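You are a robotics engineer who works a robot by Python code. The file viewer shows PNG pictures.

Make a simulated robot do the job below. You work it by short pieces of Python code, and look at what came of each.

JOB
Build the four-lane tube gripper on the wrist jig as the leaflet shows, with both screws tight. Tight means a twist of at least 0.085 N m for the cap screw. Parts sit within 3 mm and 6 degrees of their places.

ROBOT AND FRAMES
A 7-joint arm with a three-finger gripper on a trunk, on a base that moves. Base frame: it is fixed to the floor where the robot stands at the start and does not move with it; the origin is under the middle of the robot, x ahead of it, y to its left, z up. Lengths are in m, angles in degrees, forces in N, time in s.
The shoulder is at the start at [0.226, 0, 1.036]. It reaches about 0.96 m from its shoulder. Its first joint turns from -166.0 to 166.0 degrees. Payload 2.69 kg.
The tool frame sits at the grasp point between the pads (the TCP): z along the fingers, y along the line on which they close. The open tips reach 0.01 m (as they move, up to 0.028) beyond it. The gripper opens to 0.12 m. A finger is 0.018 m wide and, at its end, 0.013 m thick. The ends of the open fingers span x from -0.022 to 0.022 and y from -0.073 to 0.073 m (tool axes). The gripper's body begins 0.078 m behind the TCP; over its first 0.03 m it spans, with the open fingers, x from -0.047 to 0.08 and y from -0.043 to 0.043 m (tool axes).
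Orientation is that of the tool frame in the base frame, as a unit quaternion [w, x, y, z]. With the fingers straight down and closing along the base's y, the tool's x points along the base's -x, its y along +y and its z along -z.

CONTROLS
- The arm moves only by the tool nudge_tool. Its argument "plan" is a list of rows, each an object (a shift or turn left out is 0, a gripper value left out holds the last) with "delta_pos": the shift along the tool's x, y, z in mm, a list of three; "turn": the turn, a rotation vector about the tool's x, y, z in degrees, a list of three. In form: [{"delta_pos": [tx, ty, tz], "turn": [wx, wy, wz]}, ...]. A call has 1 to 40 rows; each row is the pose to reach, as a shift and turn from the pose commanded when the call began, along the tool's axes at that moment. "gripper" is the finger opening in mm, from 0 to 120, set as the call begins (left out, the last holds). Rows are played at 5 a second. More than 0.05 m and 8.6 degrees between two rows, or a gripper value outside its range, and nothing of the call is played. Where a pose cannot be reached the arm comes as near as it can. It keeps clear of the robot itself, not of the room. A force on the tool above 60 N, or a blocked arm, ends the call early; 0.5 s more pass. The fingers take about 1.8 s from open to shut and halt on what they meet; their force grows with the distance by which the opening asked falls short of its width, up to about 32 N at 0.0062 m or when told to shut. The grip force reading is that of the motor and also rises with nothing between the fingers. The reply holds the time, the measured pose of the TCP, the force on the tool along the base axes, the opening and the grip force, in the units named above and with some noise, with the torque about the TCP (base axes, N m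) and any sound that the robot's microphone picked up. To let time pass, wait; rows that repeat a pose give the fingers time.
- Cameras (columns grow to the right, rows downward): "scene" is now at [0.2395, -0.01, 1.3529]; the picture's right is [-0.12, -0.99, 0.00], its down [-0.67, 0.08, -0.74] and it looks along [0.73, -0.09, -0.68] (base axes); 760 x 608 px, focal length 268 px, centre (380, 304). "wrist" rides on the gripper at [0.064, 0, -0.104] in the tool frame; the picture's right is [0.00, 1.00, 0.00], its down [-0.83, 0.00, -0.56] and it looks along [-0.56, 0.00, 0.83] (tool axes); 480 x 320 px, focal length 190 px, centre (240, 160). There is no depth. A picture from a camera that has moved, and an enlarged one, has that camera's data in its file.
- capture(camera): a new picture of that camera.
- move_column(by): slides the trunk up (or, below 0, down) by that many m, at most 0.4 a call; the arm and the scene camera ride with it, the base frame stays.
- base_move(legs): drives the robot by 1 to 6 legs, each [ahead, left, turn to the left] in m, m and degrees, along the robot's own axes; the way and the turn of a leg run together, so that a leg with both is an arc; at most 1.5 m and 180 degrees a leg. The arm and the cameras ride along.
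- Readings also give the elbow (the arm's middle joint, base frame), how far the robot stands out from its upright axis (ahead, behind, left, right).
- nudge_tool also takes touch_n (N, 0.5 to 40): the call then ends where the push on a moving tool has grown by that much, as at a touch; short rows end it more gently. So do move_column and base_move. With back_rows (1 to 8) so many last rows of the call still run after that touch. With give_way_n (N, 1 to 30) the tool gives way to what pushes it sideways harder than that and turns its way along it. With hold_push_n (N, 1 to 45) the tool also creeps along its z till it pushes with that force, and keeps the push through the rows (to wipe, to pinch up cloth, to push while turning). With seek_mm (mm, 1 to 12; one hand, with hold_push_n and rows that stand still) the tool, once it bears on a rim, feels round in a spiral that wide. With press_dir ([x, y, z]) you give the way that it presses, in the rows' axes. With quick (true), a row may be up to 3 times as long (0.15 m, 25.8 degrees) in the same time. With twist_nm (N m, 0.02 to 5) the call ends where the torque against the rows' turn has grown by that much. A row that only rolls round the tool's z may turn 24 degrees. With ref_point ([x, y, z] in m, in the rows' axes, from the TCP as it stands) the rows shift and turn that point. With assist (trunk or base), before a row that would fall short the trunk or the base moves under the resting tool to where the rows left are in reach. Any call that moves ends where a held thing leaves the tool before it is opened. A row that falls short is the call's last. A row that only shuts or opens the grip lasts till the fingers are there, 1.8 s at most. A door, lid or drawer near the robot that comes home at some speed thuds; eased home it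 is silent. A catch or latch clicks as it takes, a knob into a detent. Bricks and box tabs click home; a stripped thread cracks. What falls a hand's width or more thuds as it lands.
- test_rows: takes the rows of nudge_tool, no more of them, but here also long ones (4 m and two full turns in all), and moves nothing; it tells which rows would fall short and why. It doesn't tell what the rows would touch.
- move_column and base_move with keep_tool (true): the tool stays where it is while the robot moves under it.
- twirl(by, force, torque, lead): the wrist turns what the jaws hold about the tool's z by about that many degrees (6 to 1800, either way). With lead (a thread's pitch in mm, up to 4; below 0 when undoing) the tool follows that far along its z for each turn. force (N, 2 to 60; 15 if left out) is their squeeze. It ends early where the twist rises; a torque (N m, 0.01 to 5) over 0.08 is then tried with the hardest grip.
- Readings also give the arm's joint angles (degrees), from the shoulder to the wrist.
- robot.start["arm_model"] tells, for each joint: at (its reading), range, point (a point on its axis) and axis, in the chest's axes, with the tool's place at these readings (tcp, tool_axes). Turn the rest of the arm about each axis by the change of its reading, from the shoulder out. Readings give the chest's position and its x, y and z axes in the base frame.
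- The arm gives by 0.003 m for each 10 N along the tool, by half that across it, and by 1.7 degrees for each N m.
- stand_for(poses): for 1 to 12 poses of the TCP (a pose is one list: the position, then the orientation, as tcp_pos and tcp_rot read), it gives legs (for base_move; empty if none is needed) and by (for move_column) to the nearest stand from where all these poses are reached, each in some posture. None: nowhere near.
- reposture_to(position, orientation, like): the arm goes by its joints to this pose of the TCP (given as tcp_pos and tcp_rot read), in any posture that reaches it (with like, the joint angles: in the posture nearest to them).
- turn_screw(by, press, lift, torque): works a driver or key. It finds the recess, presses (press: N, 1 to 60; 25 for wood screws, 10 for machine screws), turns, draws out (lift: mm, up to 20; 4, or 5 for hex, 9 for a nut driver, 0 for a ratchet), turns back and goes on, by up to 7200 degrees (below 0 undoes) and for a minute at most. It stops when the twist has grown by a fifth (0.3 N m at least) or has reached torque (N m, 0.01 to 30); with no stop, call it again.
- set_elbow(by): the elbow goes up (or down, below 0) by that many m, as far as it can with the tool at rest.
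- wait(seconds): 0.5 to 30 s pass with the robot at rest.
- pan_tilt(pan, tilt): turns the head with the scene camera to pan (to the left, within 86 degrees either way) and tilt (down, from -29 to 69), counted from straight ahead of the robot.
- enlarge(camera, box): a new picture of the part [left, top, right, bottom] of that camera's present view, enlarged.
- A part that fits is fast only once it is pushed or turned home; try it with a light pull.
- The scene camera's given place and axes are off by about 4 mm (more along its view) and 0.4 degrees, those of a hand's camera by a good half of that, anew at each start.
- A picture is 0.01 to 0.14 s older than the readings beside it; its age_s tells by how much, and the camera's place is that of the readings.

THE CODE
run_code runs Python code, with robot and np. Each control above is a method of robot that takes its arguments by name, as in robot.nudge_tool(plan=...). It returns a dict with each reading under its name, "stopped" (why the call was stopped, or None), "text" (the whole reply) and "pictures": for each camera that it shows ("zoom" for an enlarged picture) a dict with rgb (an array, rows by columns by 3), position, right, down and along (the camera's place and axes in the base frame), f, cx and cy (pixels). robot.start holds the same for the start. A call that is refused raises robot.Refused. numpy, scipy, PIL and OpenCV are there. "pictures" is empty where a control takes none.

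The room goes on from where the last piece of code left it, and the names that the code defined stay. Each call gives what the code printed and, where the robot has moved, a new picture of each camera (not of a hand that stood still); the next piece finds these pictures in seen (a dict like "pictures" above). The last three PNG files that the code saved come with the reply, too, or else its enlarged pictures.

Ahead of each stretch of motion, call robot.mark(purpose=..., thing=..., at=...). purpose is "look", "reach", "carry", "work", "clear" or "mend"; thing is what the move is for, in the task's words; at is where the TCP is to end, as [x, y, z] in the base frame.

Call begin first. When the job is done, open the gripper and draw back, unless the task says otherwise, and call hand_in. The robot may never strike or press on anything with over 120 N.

Request:
begin()

```text
The code runs in /workdir/runs/start0.
t: 0.0
tcp_pos: [0.3322, -0.298, 1.0864]
tcp_rot: [0.0, 0.001, 1.0, 0.0]
wrist_force: [0.0, -0.4, 0.0]
torque: [0.02, 0.02, -0.01]
opening: 0.1197
gripper_force: 0.0
joint angles: [6.6, 106.7, 50.5, 119.1, 53.5, 113.1, 40.5]
elbow: [0.5573, -0.0674, 1.1608]
trunk travel left (down, up): [-0.613, 0.0]
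robot x, y, heading: [0.0017, -0.0014, 0.0]
stands out: [0.631, 0.306, 0.306, 0.379]
chest position: [0.1264, 0.0002, 1.0355]
chest axes: [[1.0, 0.0, 0.0], [0.0, 1.0, 0.0], [0.0, 0.0, 1.0]]
head pan, tilt: [-6.9, 42.5]
at 0 s; pictures: scene, wrist
```

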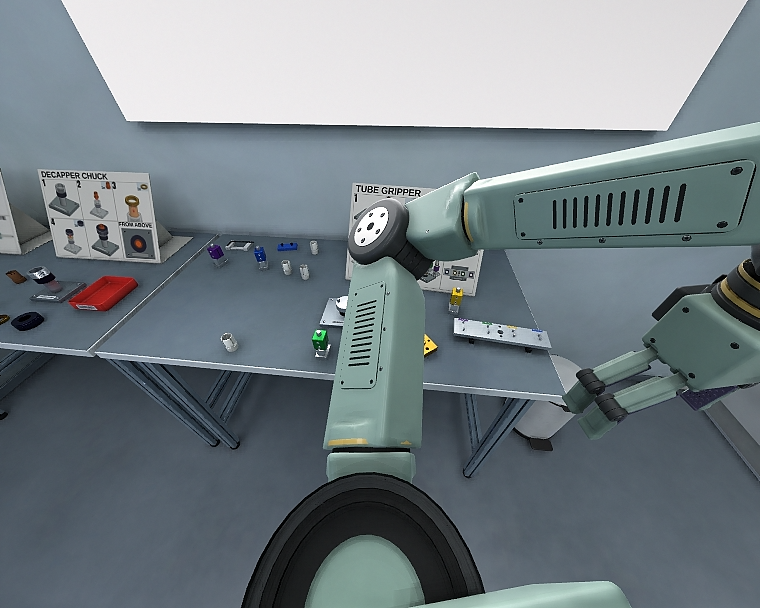

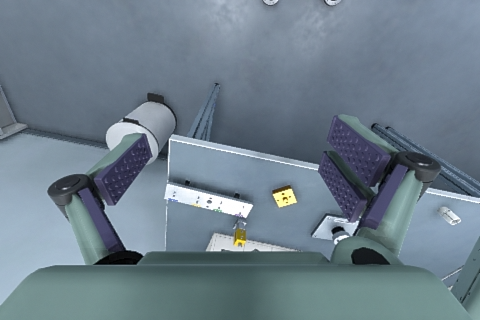

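```python
import json
print({k:v for k,v in robot.start.items() if k not in ('pictures','text')})
for c,p in robot.start['pictures'].items():
    print(c,{k:v for k,v in p.items() if k!='rgb'})
r=robot.enlarge(camera='scene',box=[190,220,350,370])
r=robot.enlarge(camera='scene',box=[410,240,570,380])
r=robot.enlarge(camera='wrist',box=[150,140,370,270])
```

```text
{'stopped': None, 't': 0.0, 'tcp_pos': [0.3322, -0.298, 1.0864], 'tcp_rot': [0.0, 0.001, 1.0, 0.0], 'wrist_force': [0.0, -0.4, 0.0], 'torque': [0.02, 0.02, -0.01], 'opening': 0.1197, 'gripper_force': 0.0, 'joint angles': [6.6, 106.7, 50.5, 119.1, 53.5, 113.1, 40.5], 'elbow': [0.5573, -0.0674, 1.1608], 'trunk travel left (down, up)': [-0.613, 0.0], 'robot x, y, heading': [0.0017, -0.0014, 0.0], 'stands out': [0.631, 0.306, 0.306, 0.379], 'chest position': [0.1264, 0.0002, 1.0355], 'chest axes': [[1.0, 0.0, 0.0], [0.0, 1.0, 0.0], [0.0, 0.0, 1.0]], 'head pan, tilt': [-6.9, 42.5], 'arm_model': {'at': [6.64, 106.68, 50.47, 119.12, 53.49, 113.1, 40.48], 'range': [[-164.0, 164.0], [-66.0, 124.0], [-147.0, 147.0], [2.0, 147.0], [-164.0, 164.0], [-115.0, 115.0], [-172.0, 172.0]], 'point': [[0.1, 0.0, 0.1], [0.1, 0.0, 0.0], [0.2028, -0.012, 0.031], [0.433, -0.0662, 0.1249], [0.3771, -0.1511, 0.1894], [0.2059, -0.2973, 0.2856], [0.2058, -0.2973, 0.2156]], 'axis': [[0.0, 0.0, -1.0], [-0.1156, -0.9933, 0.0], [0.9515, -0.1108, 0.2871], [0.1464, -0.6578, -0.7389], [-0.6995, -0.597, 0.3929], [0.6493, -0.7605, 0.0003], [-0.0002, -0.0006, -1.0]], 'slides': [False, False, False, False, False, False, False], 'tcp': [0.2058, -0.2974, 0.0502], 'tool_axes': [[-1.0, -0.0001, 0.0002], [-0.0001, 1.0, -0.0006], [-0.0002, -0.0006, -1.0]]}}
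scene {'position': array([ 0.2395, -0.01  ,  1.3529]), 'right': array([-0.1193, -0.9929,  0.    ]), 'down': array([-0.6712,  0.0807, -0.7368]), 'along': array([ 0.7316, -0.0879, -0.6761]), 'f': 268.1, 'cx': 380.0, 'cy': 304.0, 'age_s': 0.046}
wrist {'position': array([ 0.2692, -0.2971,  1.1911]), 'right': array([-3.7e-03,  1.0e+00, -8.0e-04]), 'down': array([0.8306, 0.0036, 0.5569]), 'along': array([ 0.5569,  0.0014, -0.8306]), 'f': 190.1, 'cx': 240.0, 'cy': 160.0, 'age_s': 0.039}
at 0 s; pictures: 002_zoom.png, 003_zoom.png, 004_zoom.png
```

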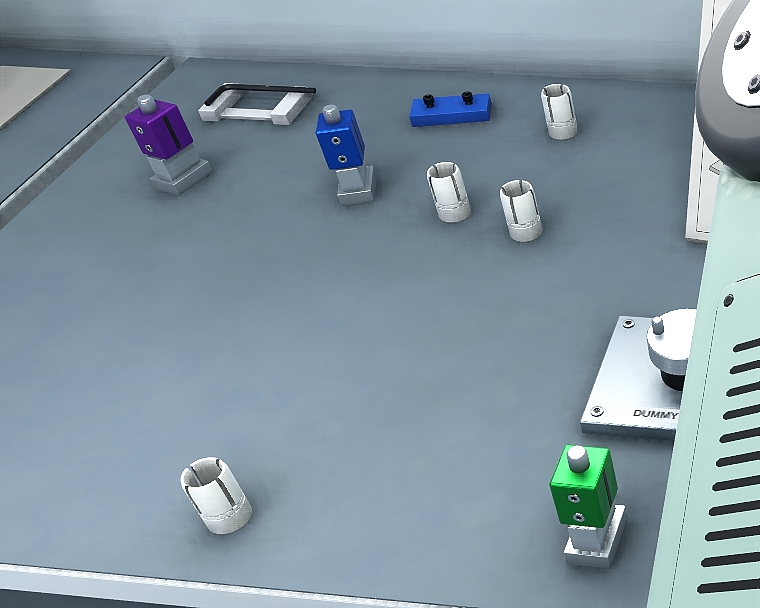

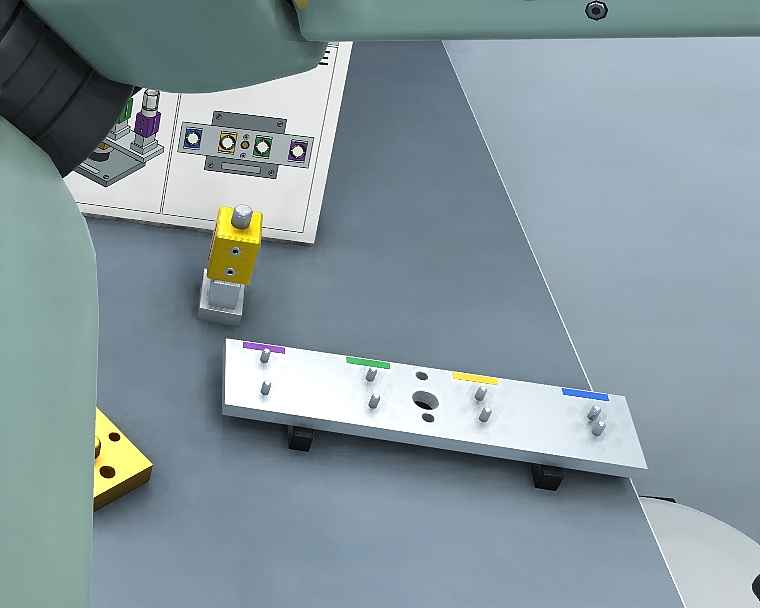

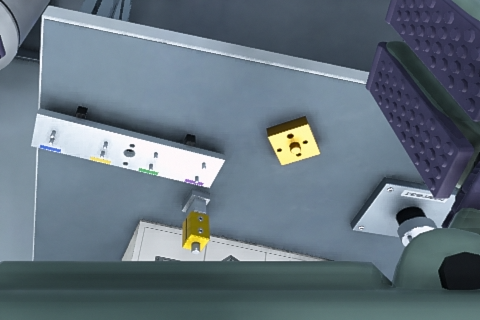

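```python
from scipy.spatial.transform import Rotation as Rot
from PIL import Image
import cv2
np.set_printoptions(precision=4,suppress=True,linewidth=150)
def ray(p,u,v):
    d=np.array(p['along'])+np.array(p['right'])*(u-p['cx'])/p['f']+np.array(p['down'])*(v-p['cy'])/p['f']
    return np.array(p['position'],float),d/np.linalg.norm(d)
def onz(p,u,v,z):
    o,d=ray(p,u,v); return o+d*(z-o[2])/d[2]
def proj(p,X):
    d=np.array(X)-p['position']; z=d@p['along']
    return np.array([p['cx']+p['f']*(d@p['right'])/z,p['cy']+p['f']*(d@p['down'])/z])
def tri(*obs):
    A=np.zeros((3,3));b=np.zeros(3);R=[]
    for p,u,v in obs:
        o,d=ray(p,u,v);M=np.eye(3)-np.outer(d,d);A+=M;b+=M@o;R.append((o,M))
    X=np.linalg.solve(A,b)
    return X,[round(float(np.linalg.norm(M@(X-o)))*1000,2) for o,M in R]
def zoom(cam,box):
    return robot.enlarge(camera=cam,box=[int(b) for b in box])['pictures']['zoom']
zs1=zoom('scene',[410,240,570,380]); zw1=zoom('wrist',[150,140,370,270])
for z in (zs1,zw1): print({k:v for k,v in z.items() if k!='rgb'},z['rgb'].shape)
print('yellow top',tri((zs1,243,212),(zw1,195,250)))
print('bar hole',tri((zs1,425,400),(zw1,129,153)))
print('bar corner',tri((zs1,226,339),(zw1,210,188)))
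print('bar corner',tri((zs1,647,468),(zw1,37,114)))
S0=robot.start['pictures']['scene'];W0=robot.start['pictures']['wrist']
print('table corner',tri((S0,566,397),(W0,170,137)))
```

```text
{'position': array([ 0.2395, -0.01  ,  1.3529]), 'right': array([-0.1193, -0.9929,  0.    ]), 'down': array([-0.6712,  0.0807, -0.7368]), 'along': array([ 0.7316, -0.0879, -0.6761]), 'f': 1164.3, 'cx': -97.7, 'cy': 277.9, 'age_s': 0.046} (608, 760, 3)
{'position': array([ 0.2692, -0.2971,  1.1911]), 'right': array([-0.0037,  1.    , -0.0008]), 'down': array([0.8306, 0.0036, 0.5569]), 'along': array([ 0.5569,  0.0014, -0.8306]), 'f': 414.8, 'cx': 196.4, 'cy': 61.8, 'age_s': 0.039} (320, 480, 3)
yellow top (array([ 0.7938, -0.2986,  0.8702]), [3.41, 3.41])
bar hole (array([ 0.6726, -0.3852,  0.8103]), [3.84, 3.84])
bar corner (array([ 0.7336, -0.278 ,  0.8158]), [3.31, 3.31])
bar corner (array([ 0.6093, -0.4931,  0.8067]), [3.96, 3.96])
table corner (array([ 0.4889, -0.4692,  0.7765]), [7.42, 7.42])
at 0 s; pictures: 005_zoom.png, 006_zoom.png
```

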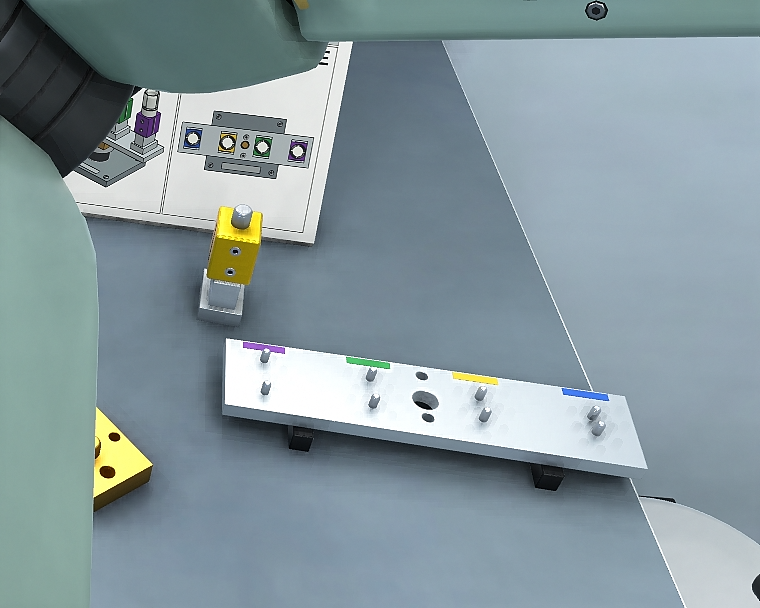

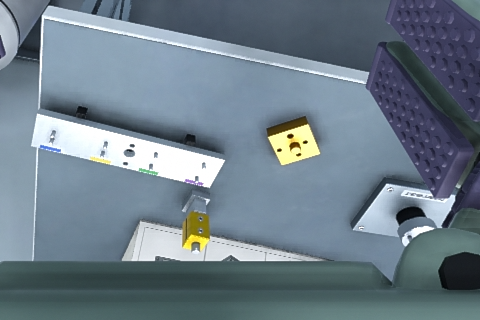

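```python
AM=robot.start['arm_model']
Q0=np.array(AM['at']);PT=np.array(AM['point']);AX=np.array(AM['axis']);AX=AX/np.linalg.norm(AX,axis=1)[:,None]
RNG=np.array(AM['range'])
TA=np.array(AM['tool_axes']).T
def fk(q,chest=np.array([0.1264,0.0002,1.0355])):
    R=np.eye(3);t=np.zeros(3);pts=[]
    for i in range(7):
        pts.append(R@PT[i]+t+chest)
        Ri=Rot.from_rotvec(AX[i]*np.radians(q[i]-Q0[i])).as_matrix()
        ti=PT[i]-Ri@PT[i]
        t=R@ti+t;R=R@Ri
    return R@np.array(AM['tcp'])+t+chest,R@TA,np.array(pts)
from scipy.optimize import least_squares
def ik(p,R,q0,elbow_z=None,chest=np.array([0.1264,0.0002,1.0355]),w=1e-4):
    def f(q):
        a,b,pts=fk(q,chest)
        e=list(a-p)+list(0.3*Rot.from_matrix(b@R.T).as_rotvec())+list(w*np.radians(q-q0))
        if elbow_z is not None:e.append(0.3*(pts[3][2]-elbow_z))
        return e
    s=least_squares(f,np.clip(q0,RNG[:,0]+.1,RNG[:,1]-.1),bounds=(RNG[:,0],RNG[:,1]))
    return s.x,np.linalg.norm(s.fun[:6])
p0,R0,pts=fk(Q0)
q=Q0.copy()
for ez in (1.16,1.1,1.05,1.0,0.95,0.9):
    q,e=ik(p0,R0,q,ez)
    pts=fk(q)[2]
    print(ez,q.round(0),round(e,4),pts[3],[proj(S0,x).round(0) for x in pts[2:6]])
q=Q0.copy()
for ez in (1.2,1.25,1.3,1.35,1.4):
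    q,e=ik(p0,R0,q,ez)
    pts=fk(q)[2]
    print(ez,q.round(0),round(e,4),pts[3],[proj(S0,x).round(0) for x in pts[2:6]])
for n,(u,v) in dict(purple=(228,258),blue=(264,266),key=(240,247),screws=(287,247),c1=(315,252),c2=(288,274),c3=(306,278),c4=(232,349),green=(322,353),jig=(340,312),gold=(425,345),leafL=(346,280),leafR=(476,296),tL=(95,352),tR=(566,397)).items():
    print(n,onz(S0,u,v,0.78))
```

```text
1.16 [  7. 107.  50. 119.  54. 113.  40.] 0.0 [ 0.5595 -0.0664  1.16  ] [array([371., 460.]), array([393., 248.]), array([480., 218.]), array([1021.,  159.])]
1.1 [  8. 104.  49. 120.  55. 115.  38.] 0.0054 [ 0.5634 -0.0761  1.1425] [array([374., 460.]), array([399., 257.]), array([481., 228.]), array([994., 167.])]
1.05 [  8. 102.  49. 120.  55. 115.  38.] 0.0108 [ 0.5656 -0.077   1.1349] [array([374., 460.]), array([399., 260.]), array([479., 232.]), array([968., 174.])]
1.0 [  9. 101.  48. 121.  56. 115.  38.] 0.0162 [ 0.5676 -0.0777  1.1272] [array([375., 461.]), array([399., 264.]), array([477., 236.]), array([944., 181.])]
0.95 [  9. 100.  48. 122.  56. 115.  37.] 0.0217 [ 0.5694 -0.0783  1.1195] [array([375., 461.]), array([399., 268.]), array([474., 240.]), array([921., 188.])]
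0.9 [  9.  98.  48. 122.  57. 115.  37.] 0.0271 [ 0.5711 -0.0789  1.1117] [array([375., 461.]), array([399., 271.]), array([472., 245.]), array([900., 194.])]
1.2 [  1. 114.  54. 119.  50. 106.  46.] 0.0 [ 0.5469 -0.0324  1.2   ] [array([359., 461.]), array([368., 226.]), array([467., 195.]), array([1021.,  159.])]
1.25 [ -7. 123.  57. 119.  45.  97.  54.] 0.0 [0.5177 0.0052 1.25  ] [array([345., 469.]), array([332., 196.]), array([454., 162.]), array([1021.,  159.])]
1.3 [ -7. 124.  57. 119.  45.  97.  55.] 0.0004 [0.5156 0.0074 1.2528] [array([344., 469.]), array([330., 194.]), array([453., 160.]), array([1021.,  159.])]
1.35 [ -7. 124.  57. 119.  45.  97.  55.] 0.0008 [0.5155 0.0077 1.2528] [array([344., 469.]), array([329., 194.]), array([452., 160.]), array([1022.,  158.])]
1.4 [ -7. 124.  57. 119.  45.  97.  55.] 0.0012 [0.5155 0.0081 1.2528] [array([344., 470.]), array([329., 194.]), array([452., 160.]), array([1022.,  158.])]
purple [1.1925 0.4707 0.78  ]
blue [1.1197 0.321  0.78  ]
key [1.2725 0.446  0.78  ]
screws [1.2494 0.254  0.78  ]
c1 [1.1965 0.1374 0.78  ]
c2 [1.0575 0.2253 0.78  ]
c3 [1.0256 0.159  0.78  ]
c4 [0.73   0.3294 0.78  ]
green [0.688  0.0901 0.78  ]
jig [0.8381 0.0414 0.78  ]
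gold [ 0.6818 -0.1859  0.78  ]
leafL [0.9971 0.0189 0.78  ]
leafR [ 0.8604 -0.4005  0.78  ]
tL [0.7629 0.6863 0.78  ]
tR [ 0.4953 -0.4704  0.78  ]
at 0 s; pictures: none, as the robot has not moved
```

```python
def Rdown(yaw):
    # fingers down; yaw=0: tool x = -base x, tool y = +base y
    return Rot.from_euler('z',yaw,degrees=True).as_matrix()@np.diag([-1.,1,-1])
def quat(R):
    q=Rot.from_matrix(R).as_quat(); return [float(q[3]),float(q[0]),float(q[1]),float(q[2])]
def Rq(q): return Rot.from_quat([q[1],q[2],q[3],q[0]]).as_matrix()
def drawarm(img,cam,q,col,chest=np.array([0.1264,0.0002,1.0355])):
    p,R,pts=fk(q,chest)
    ch=[pts[1],pts[3],pts[5],p-R[:,2]*0.08,p]
    for a,b,rad in zip(ch[:-1],ch[1:],(0.05,0.045,0.055,0.05)):
        for s in np.linspace(0,1,10):
            X=a+(b-a)*s; z=(X-cam['position'])@cam['along']
            if z>0.05: cv2.circle(img,tuple(int(v) for v in proj(cam,X)),int(cam['f']*rad/z),col,1)
tiles=[]
for P,ez in (([0.42,-0.33,0.90],None),([0.42,-0.33,0.90],1.0),([0.48,-0.30,0.90],1.0),([0.38,-0.33,0.87],0.97)):
    q,e=ik(np.array(P),Rdown(-13),Q0,ez)
    print(P,q.round(0),e,fk(q)[2][3])
    im=np.ascontiguousarray(S0['rgb']).copy(); drawarm(im,S0,q,(255,0,0)); tiles.append(im[130:450,280:700])
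Image.fromarray(np.vstack([np.hstack(tiles[:2]),np.hstack(tiles[2:])])).save('plan.png')
```

```text
[0.42, -0.33, 0.9] [ -2.  90.  73. 125.  80. 103.  69.] 4.001496333151386e-08 [ 0.5873 -0.0221  1.046 ]
[0.42, -0.33, 0.9] [  1.  82.  69. 125.  84. 112.  68.] 3.6451325895122575e-08 [ 0.5844 -0.0377  1.    ]
[0.48, -0.3, 0.9] [ -8.  82.  69. 123.  85. 112.  79.] 4.6045278130677155e-08 [0.586  0.0182 1.    ]
[0.38, -0.33, 0.87] [  4.  78.  72. 130.  88. 112.  61.] 3.661832997638984e-08 [ 0.5773 -0.0588  0.97  ]
at 0 s; pictures: plan.png
```

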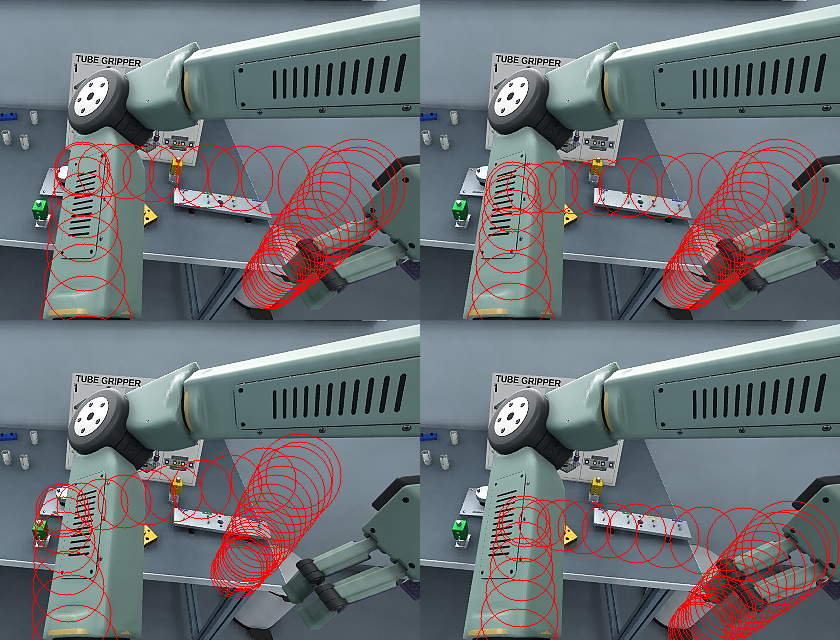

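```python
P=np.array([0.43,-0.32,0.905])
q,e=ik(P,Rdown(-13),Q0,1.005);print(q,e)
robot.mark(purpose='look',thing='leaflet',at=list(P))
r=robot.reposture_to(position=list(P),orientation=quat(Rdown(-13)),like=[float(x) for x in q])
print(r['text'])
LAST=r
zl=zoom('scene',[338,176,494,301])
```

```text
[ -1.5212  83.0867  68.5909 125.2588  83.1629 111.4226  69.2733] 3.8102764726571314e-08
t: 1.3
tcp_pos: [0.4308, -0.3211, 0.9055]
tcp_rot: [-0.001, 0.115, 0.993, 0.001]
wrist_force: [-0.4, 0.3, -0.8]
torque: [0.01, -0.02, -0.03]
opening: 0.1197
gripper_force: 0.0
joint angles: [-4.1, 89.8, 73.0, 125.3, 80.0, 103.9, 70.7]
elbow: [0.5858, -0.0092, 1.0467]
trunk travel left (down, up): [-0.613, 0.0]
robot x, y, heading: [0.0016, -0.0014, 0.0]
stands out: [0.653, 0.306, 0.306, 0.401]
chest position: [0.1263, 0.0002, 1.0388]
chest axes: [[1.0, 0.0, 0.0001], [0.0, 1.0, 0.0], [-0.0001, 0.0, 1.0]]
head pan, tilt: [-6.9, 42.5]
at 1 s; pictures: scene, wrist, 008_zoom.png
```

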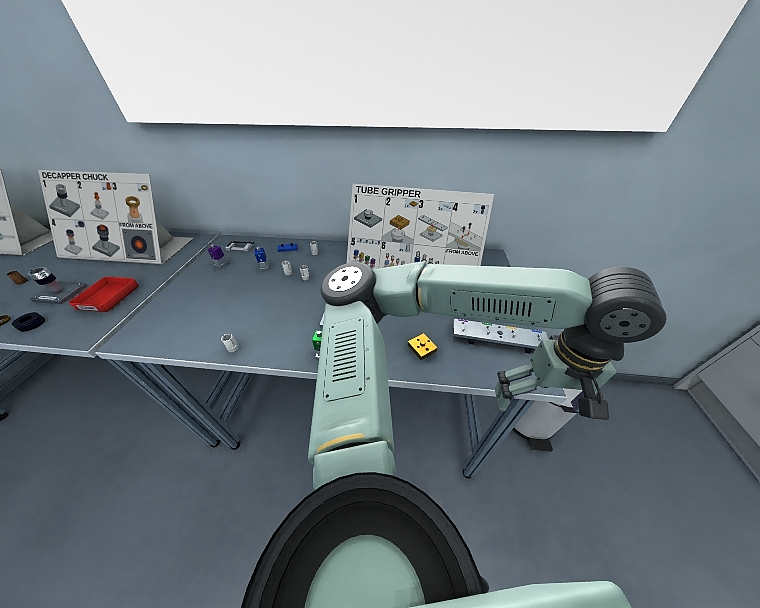

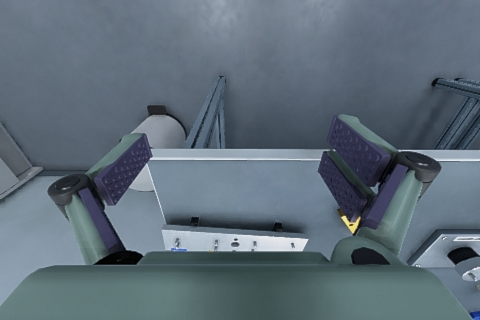

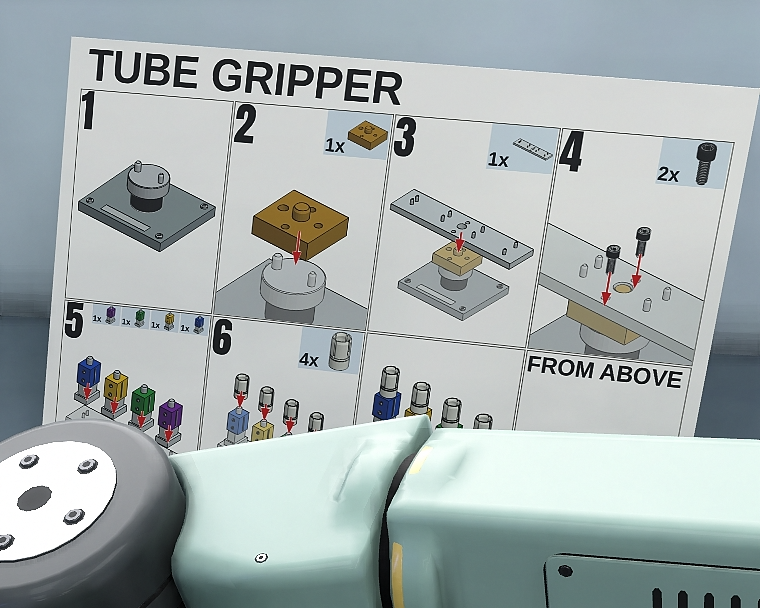

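```python
z=zoom('scene',[350,192,422,250])
z=zoom('scene',[415,195,492,257])
zg=zoom('scene',[398,325,448,365])
```

```text
at 1 s; pictures: 010_zoom.png, 011_zoom.png, 012_zoom.png
```

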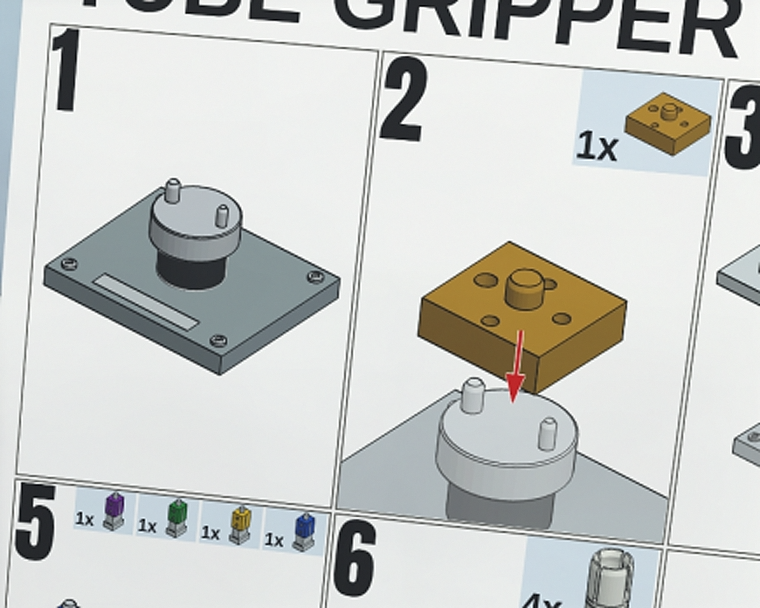

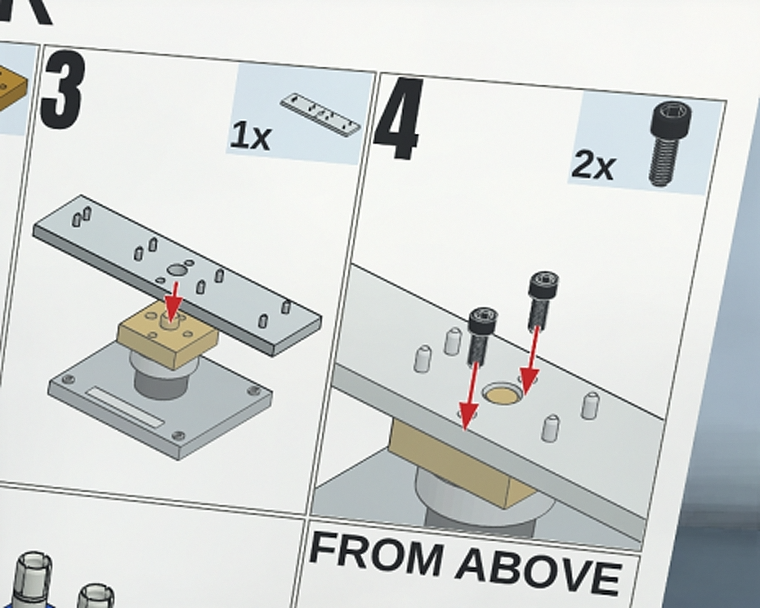

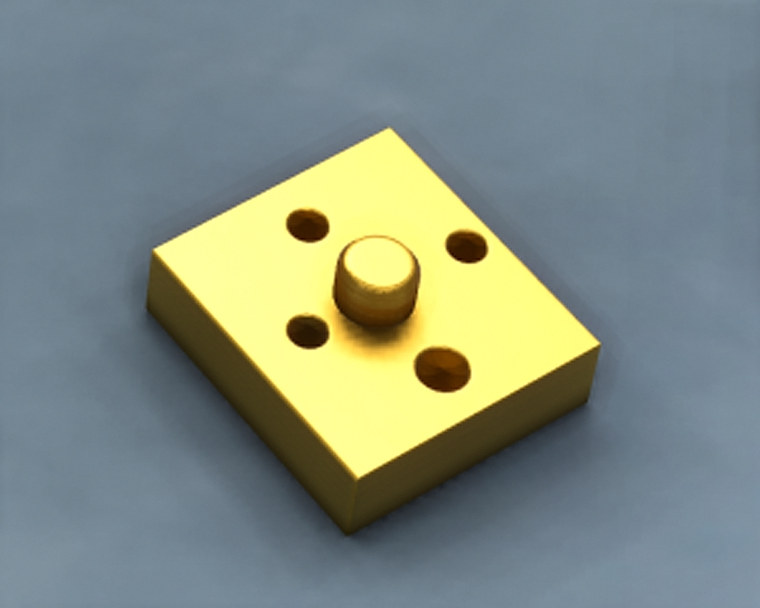

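```python
L=[robot.capture(camera='wrist') for i in range(6)]
for r in L: print(r['t'],r['tcp_pos'],r['tcp_rot'],r['pictures']['wrist']['position'],r['pictures']['wrist']['along'],r['wrist_force'],r['torque'])
print(L[0].keys())
for zt in (0.79,0.80):
    G={n:onz(zg,*uv,zt) for n,uv in dict(a=(390,127),b=(600,345),c=(358,478),d=(153,249),big=(443,369),small=(308,225),s1=(467,246),s2=(308,331)).items()}
    print(zt,G)
    print([np.linalg.norm(G[a]-G[b]).round(4) for a,b in (('a','b'),('b','c'),('c','d'),('d','a'),('big','small'),('s1','s2'))])
    d=G['big']-G['small'];print(np.degrees(np.arctan2(d[1],d[0])))
    d=G['b']-G['a']+G['c']-G['d'];print(np.degrees(np.arctan2(d[1],d[0])))
W1=L[-1]['pictures']['wrist']
zw2=zoom('wrist',[150,180,330,290])
zw3=zoom('wrist',[380,210,480,290])
zs2=zoom('scene',[440,305,560,370])
```

```text
Traceback (most recent call last):
  File "code7", line 3, in <module>
    for r in L: print(r['t'],r['tcp_pos'],r['tcp_rot'],r['pictures']['wrist']['position'],r['pictures']['wrist']['along'],r['wrist_force'],r['torque'])
                      ~^^^^^
KeyError: 't'
at 1 s; pictures: none, as the robot has not moved
```

```python
print(L[0].keys(), L[0]['text'])
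for r in L: print(r['pictures']['wrist']['position'],r['pictures']['wrist']['along'],r['pictures']['wrist']['right'])
for zt in (0.79,0.80):
    G={n:onz(zg,*uv,zt) for n,uv in dict(a=(390,127),b=(600,345),c=(358,478),d=(153,249),big=(443,369),small=(308,225),s1=(467,246),s2=(308,331)).items()}
    print(zt,G)
    print([np.linalg.norm(G[a]-G[b]).round(4) for a,b in (('a','b'),('b','c'),('c','d'),('d','a'),('big','small'),('s1','s2'))])
    d=G['big']-G['small'];print(np.degrees(np.arctan2(d[1],d[0])))
    d=G['b']-G['a']+G['c']-G['d'];print(np.degrees(np.arctan2(d[1],d[0])))
W1=L[-1]['pictures']['wrist']
zw2=zoom('wrist',[150,180,330,290])
zw3=zoom('wrist',[380,210,480,290])
zs2=zoom('scene',[440,305,560,370])
```

```text
dict_keys(['stopped', 'text', 'taken', 'pictures']) taken
[ 0.368  -0.3065  1.0087] [ 0.5394 -0.121  -0.8333] [0.2212 0.9752 0.0016]
[ 0.368  -0.3065  1.0087] [ 0.5394 -0.121  -0.8333] [0.2212 0.9752 0.0016]
[ 0.368  -0.3065  1.0087] [ 0.5394 -0.121  -0.8333] [0.2212 0.9752 0.0016]
[ 0.368  -0.3065  1.0087] [ 0.5394 -0.121  -0.8333] [0.2212 0.9752 0.0016]
[ 0.368  -0.3065  1.0087] [ 0.5394 -0.121  -0.8333] [0.2212 0.9752 0.0016]
[ 0.368  -0.3065  1.0087] [ 0.5394 -0.121  -0.8333] [0.2212 0.9752 0.0016]
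0.79 {'a': array([ 0.7166, -0.19  ,  0.79  ]), 'b': array([ 0.6631, -0.2143,  0.79  ]), 'c': array([ 0.6405, -0.1659,  0.79  ]), 'd': array([ 0.6935, -0.1412,  0.79  ]), 'big': array([ 0.6613, -0.1859,  0.79  ]), 'small': array([ 0.6956, -0.1698,  0.79  ]), 's1': array([ 0.6875, -0.1969,  0.79  ]), 's2': array([ 0.6722, -0.1645,  0.79  ])}
[np.float64(0.0588), np.float64(0.0535), np.float64(0.0585), np.float64(0.054), np.float64(0.0379), np.float64(0.0359)]
-155.02266069349233
-155.28841624445087
0.8 {'a': array([ 0.7082, -0.1868,  0.8   ]), 'b': array([ 0.6556, -0.2107,  0.8   ]), 'c': array([ 0.6334, -0.1631,  0.8   ]), 'd': array([ 0.6855, -0.1389,  0.8   ]), 'big': array([ 0.6538, -0.1828,  0.8   ]), 'small': array([ 0.6876, -0.167 ,  0.8   ]), 's1': array([ 0.6796, -0.1936,  0.8   ]), 's2': array([ 0.6645, -0.1618,  0.8   ])}
[np.float64(0.0577), np.float64(0.0525), np.float64(0.0575), np.float64(0.053), np.float64(0.0373), np.float64(0.0352)]
-155.02266069349233
-155.28841624445093
at 1 s; pictures: 019_zoom.png, 020_zoom.png, 021_zoom.png
```

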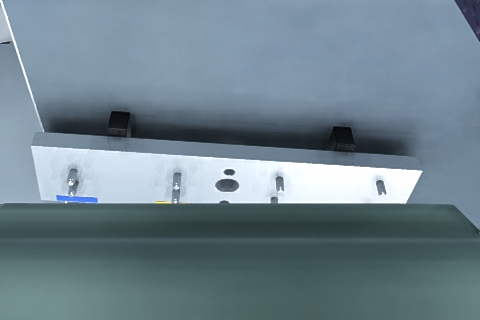

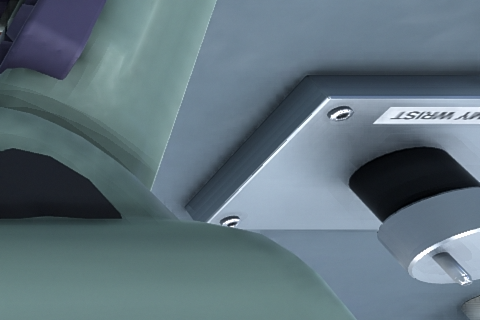

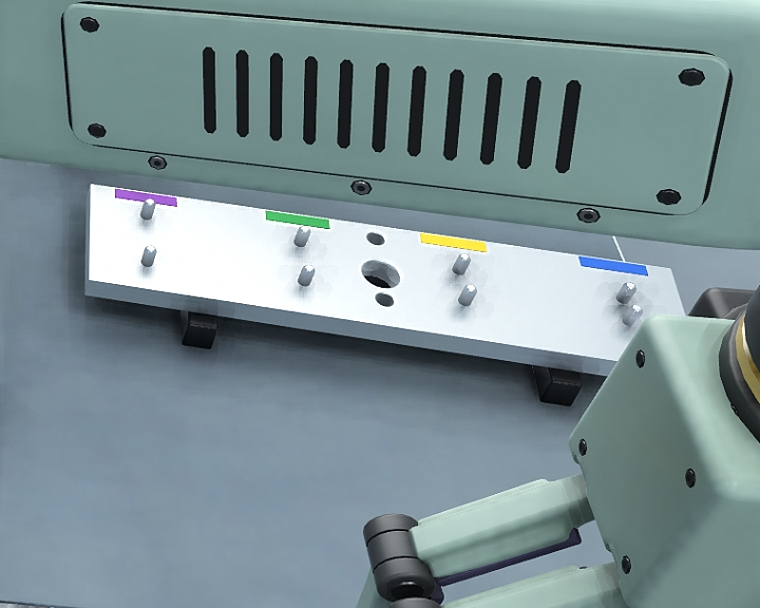

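```python
from scipy.spatial.transform import Slerp
LOG=[]
def note(r):
    global LAST
    LAST=r; LOG.append(r); return r
def cur():
    return np.array(LAST['tcp_pos'],float),Rq(LAST['tcp_rot'])
def yaw_of(R): return float(np.degrees(np.arctan2(-R[0,1],R[1,1])))
def tilt_of(R): return np.degrees([R[0,2],R[1,2]]).round(2)
def show(r=None):
    r=r or LAST; R=Rq(r['tcp_rot'])
    print('t',r['t'],'p',r['tcp_pos'],'yaw %.2f'%yaw_of(R),'tilt',tilt_of(R),'F',r['wrist_force'],'T',r['torque'],'open',r['opening'],'gf',r['gripper_force'],'q',r['joint angles'],'stopped',r['stopped'])
def path_rows(wps,step=0.04,astep=8.0,start=None,ease=True,blend=0.03):
    # wps: list of (position, rotation); smooth path with rounded corners -> rows relative to start
    p0,R0=start or cur()
    P=[p0]+[np.array(w[0],float) for w in wps]; Rs=[R0]+[w[1] for w in wps]
    dp=[];dq=[]
    for i in range(len(P)-1):
        rv=Rot.from_matrix(Rs[i+1]@Rs[i].T).as_rotvec()
        n=max(2,int(40*max(np.linalg.norm(P[i+1]-P[i])/step,np.degrees(np.linalg.norm(rv))/astep)))
        for s in np.arange(n)/n:
            dp.append(P[i]+(P[i+1]-P[i])*s); dq.append(Rot.from_rotvec(rv*s).as_matrix()@Rs[i])
    dp.append(P[-1]);dq.append(Rs[-1]);dp=np.array(dp);N=len(dp)-1
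    # box filter of about one row: rounds corners, eases both ends
    k=int(min(40,max(1,N//2))) if ease else 1
    idx=np.clip(np.arange(-k+1,N+k),0,N)
    nrow=max(1,int(np.ceil((N+k-1)/40)))
    rows=[]
    for j in range(1,nrow+1):
        a=int(round(j*(N+k-1)/nrow)); w=idx[a:a+k]
        p=dp[w].mean(0); R=Rot.from_matrix(np.array([dq[i] for i in w])).mean().as_matrix()
        rows.append((p,R))
    return rel_rows(rows,(p0,R0))
def rel_rows(poses,start=None):
    p0,R0=start or cur()
    return [dict(delta_pos=[round(float(x),2) for x in R0.T@(p-p0)*1000],turn=[round(float(x),3) for x in np.degrees(Rot.from_matrix(R0.T@R).as_rotvec())]) for p,R in poses]
def go(wps,step=0.04,astep=8.0,**kw):
    rows=path_rows(wps,step,astep)
    r=note(robot.nudge_tool(plan=rows,**kw)); show(r)
    extra=[l for l in r['text'].split('\n') if l.split(':')[0] not in ('t','tcp_pos','tcp_rot','wrist_force','torque','opening','gripper_force','joint angles','elbow','trunk travel left (down, up)','robot x, y, heading','stands out','chest position','chest axes','head pan, tilt')]
    if extra: print(extra)
    return r
def test(wps,step=0.04,astep=8.0):
    rows=path_rows(wps,step,astep); print(len(rows),robot.test_rows(plan=rows)['text'])
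LOG.append(LAST)
print('bar hole',tri((zs2,381,274),(zw2,227,185),(zs1,425,400),(zw1,129,153)))
print('bar corner',tri((zs2,89,281),(zw2,422,170),(zs1,223,404),(zw1,225,160)))
rows=path_rows([([0.665,-0.19,0.89],Rdown(115))]);print(rows)
test([([0.665,-0.19,0.89],Rdown(115))])
```

```text
bar hole (array([ 0.674 , -0.3857,  0.8096]), [3.28, 2.24, 3.28, 4.43])
bar corner (array([ 0.6809, -0.2591,  0.8143]), [3.55, 3.61, 3.75, 3.81])
[{'delta_pos': [-6.33, 5.79, 0.49], 'turn': [0.006, 0.001, -4.1]}, {'delta_pos': [-18.69, 17.1, 1.45], 'turn': [0.019, 0.004, -12.101]}, {'delta_pos': [-31.05, 28.4, 2.41], 'turn': [0.031, 0.007, -20.102]}, {'delta_pos': [-43.42, 39.7, 3.37], 'turn': [0.043, 0.01, -28.103]}, {'delta_pos': [-55.78, 51.0, 4.33], 'turn': [0.055, 0.012, -36.103]}, {'delta_pos': [-68.14, 62.31, 5.29], 'turn': [0.068, 0.015, -44.104]}, {'delta_pos': [-80.5, 73.61, 6.25], 'turn': [0.08, 0.018, -52.105]}, {'delta_pos': [-92.86, 84.91, 7.21], 'turn': [0.092, 0.02, -60.106]}, {'delta_pos': [-105.22, 96.22, 8.17], 'turn': [0.105, 0.023, -68.106]}, {'delta_pos': [-117.58, 107.52, 9.13], 'turn': [0.117, 0.026, -76.107]}, {'delta_pos': [-129.94, 118.82, 10.09], 'turn': [0.129, 0.029, -84.108]}, {'delta_pos': [-142.3, 130.13, 11.05], 'turn': [0.141, 0.031, -92.109]}, {'delta_pos': [-154.66, 141.43, 12.01], 'turn': [0.154, 0.034, -100.109]}, {'delta_pos': [-167.02, 152.73, 12.97], 'turn': [0.166, 0.037, -108.11]}, {'delta_pos': [-179.38, 164.03, 13.93], 'turn': [0.178, 0.04, -116.111]}, {'delta_pos': [-191.74, 175.34, 14.89], 'turn': [0.191, 0.042, -124.112]}, {'delta_pos': [-198.07, 181.13, 15.38], 'turn': [0.197, 0.044, -128.212]}]
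17 every row is in reach
at 1 s; pictures: scene, wrist
```

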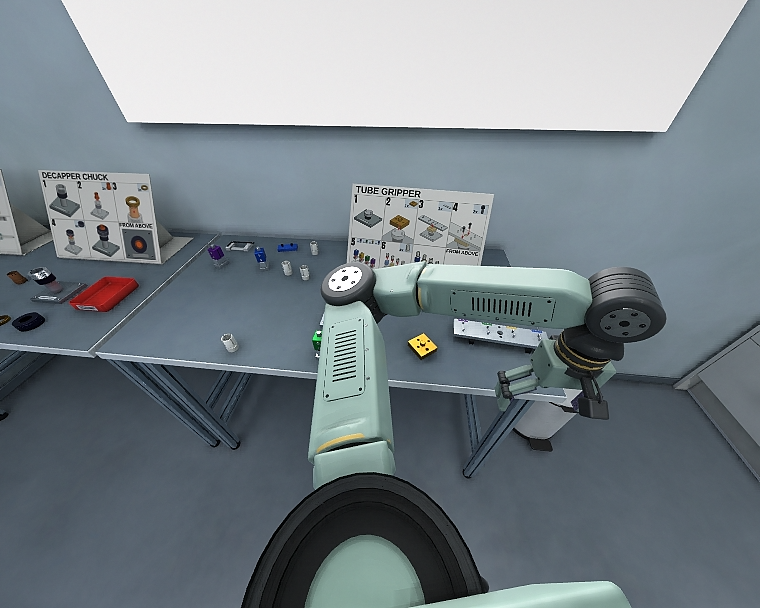

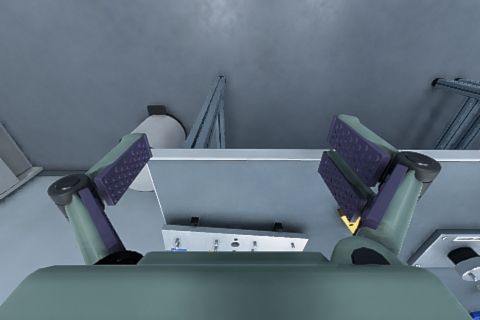

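```python
robot.mark(purpose='reach',thing='brass adapter',at=[0.665,-0.18,0.80])
r=go([([0.665,-0.185,0.89],Rdown(115))],gripper=85)
W2=robot.capture(camera='wrist')['pictures']['wrist'];S2=robot.capture(camera='scene')['pictures']['scene']
print(W2['position'],W2['along'],W2['right'])
c=proj(W2,[0.665,-0.177,0.795]);print(c)
za=zoom('wrist',[c[0]-60,c[1]-40,c[0]+60,c[1]+40])
```

```text
t 5.2 p [0.6621, -0.1819, 0.8905] yaw 115.32 tilt [0.16 0.04] F [-0.6, 0.0, -0.6] T [-0.01, 0.03, 0.03] open 0.0845 gf 0.0 q [-32.6, 102.9, 85.3, 107.7, 76.4, 90.4, -10.9] stopped None
["joints allow a turn about the tool's z of: [180.0, -170.0]"]
[ 0.6905 -0.2395  0.9954] [-0.2383  0.5002 -0.8325] [-0.9027 -0.4304 -0.0003]
[236.4423 108.8653]
at 5 s; pictures: scene, wrist, 027_zoom.png
```

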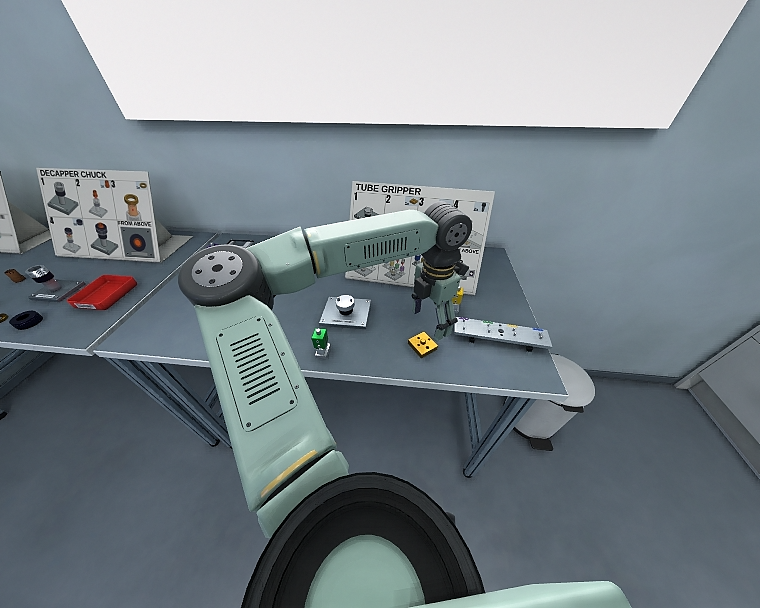

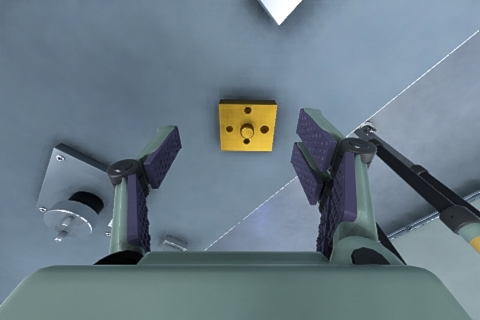

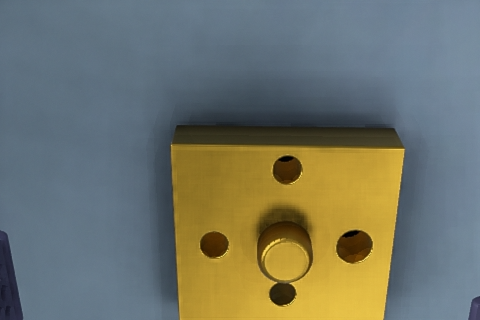

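```python
za=zoom('wrist',[202,95,292,155])
zj=zoom('scene',[312,282,378,335])
zjw=zoom('wrist',[15,140,165,245])
print(S2['position'],S2['along'])
```

```text
[ 0.2395 -0.01    1.3483] [ 0.7316 -0.0879 -0.676 ]
at 5 s; pictures: 029_zoom.png, 030_zoom.png, 031_zoom.png
```

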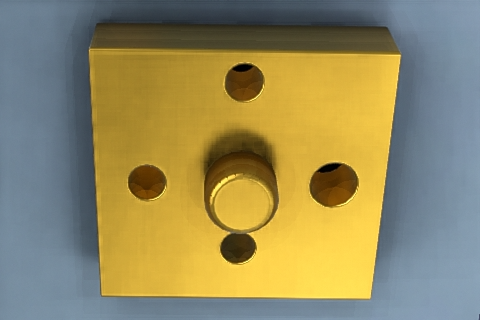

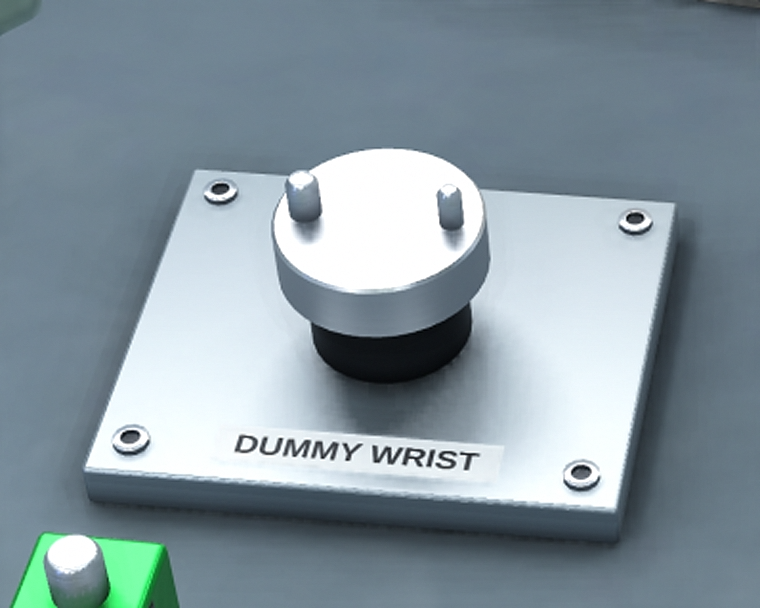

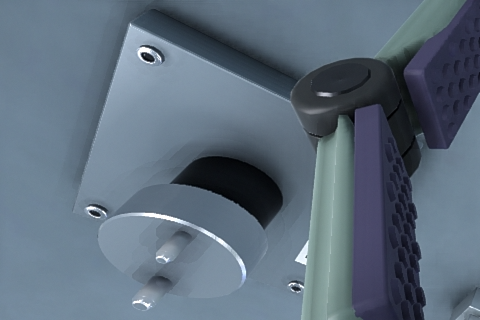

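```python
z=zoom('scene',[342,245,422,295])
zg2=zoom('scene',[398,325,448,365])
zb2=zoom('scene',[440,280,560,370])
```

```text
at 5 s; pictures: 032_zoom.png, 033_zoom.png, 034_zoom.png
```

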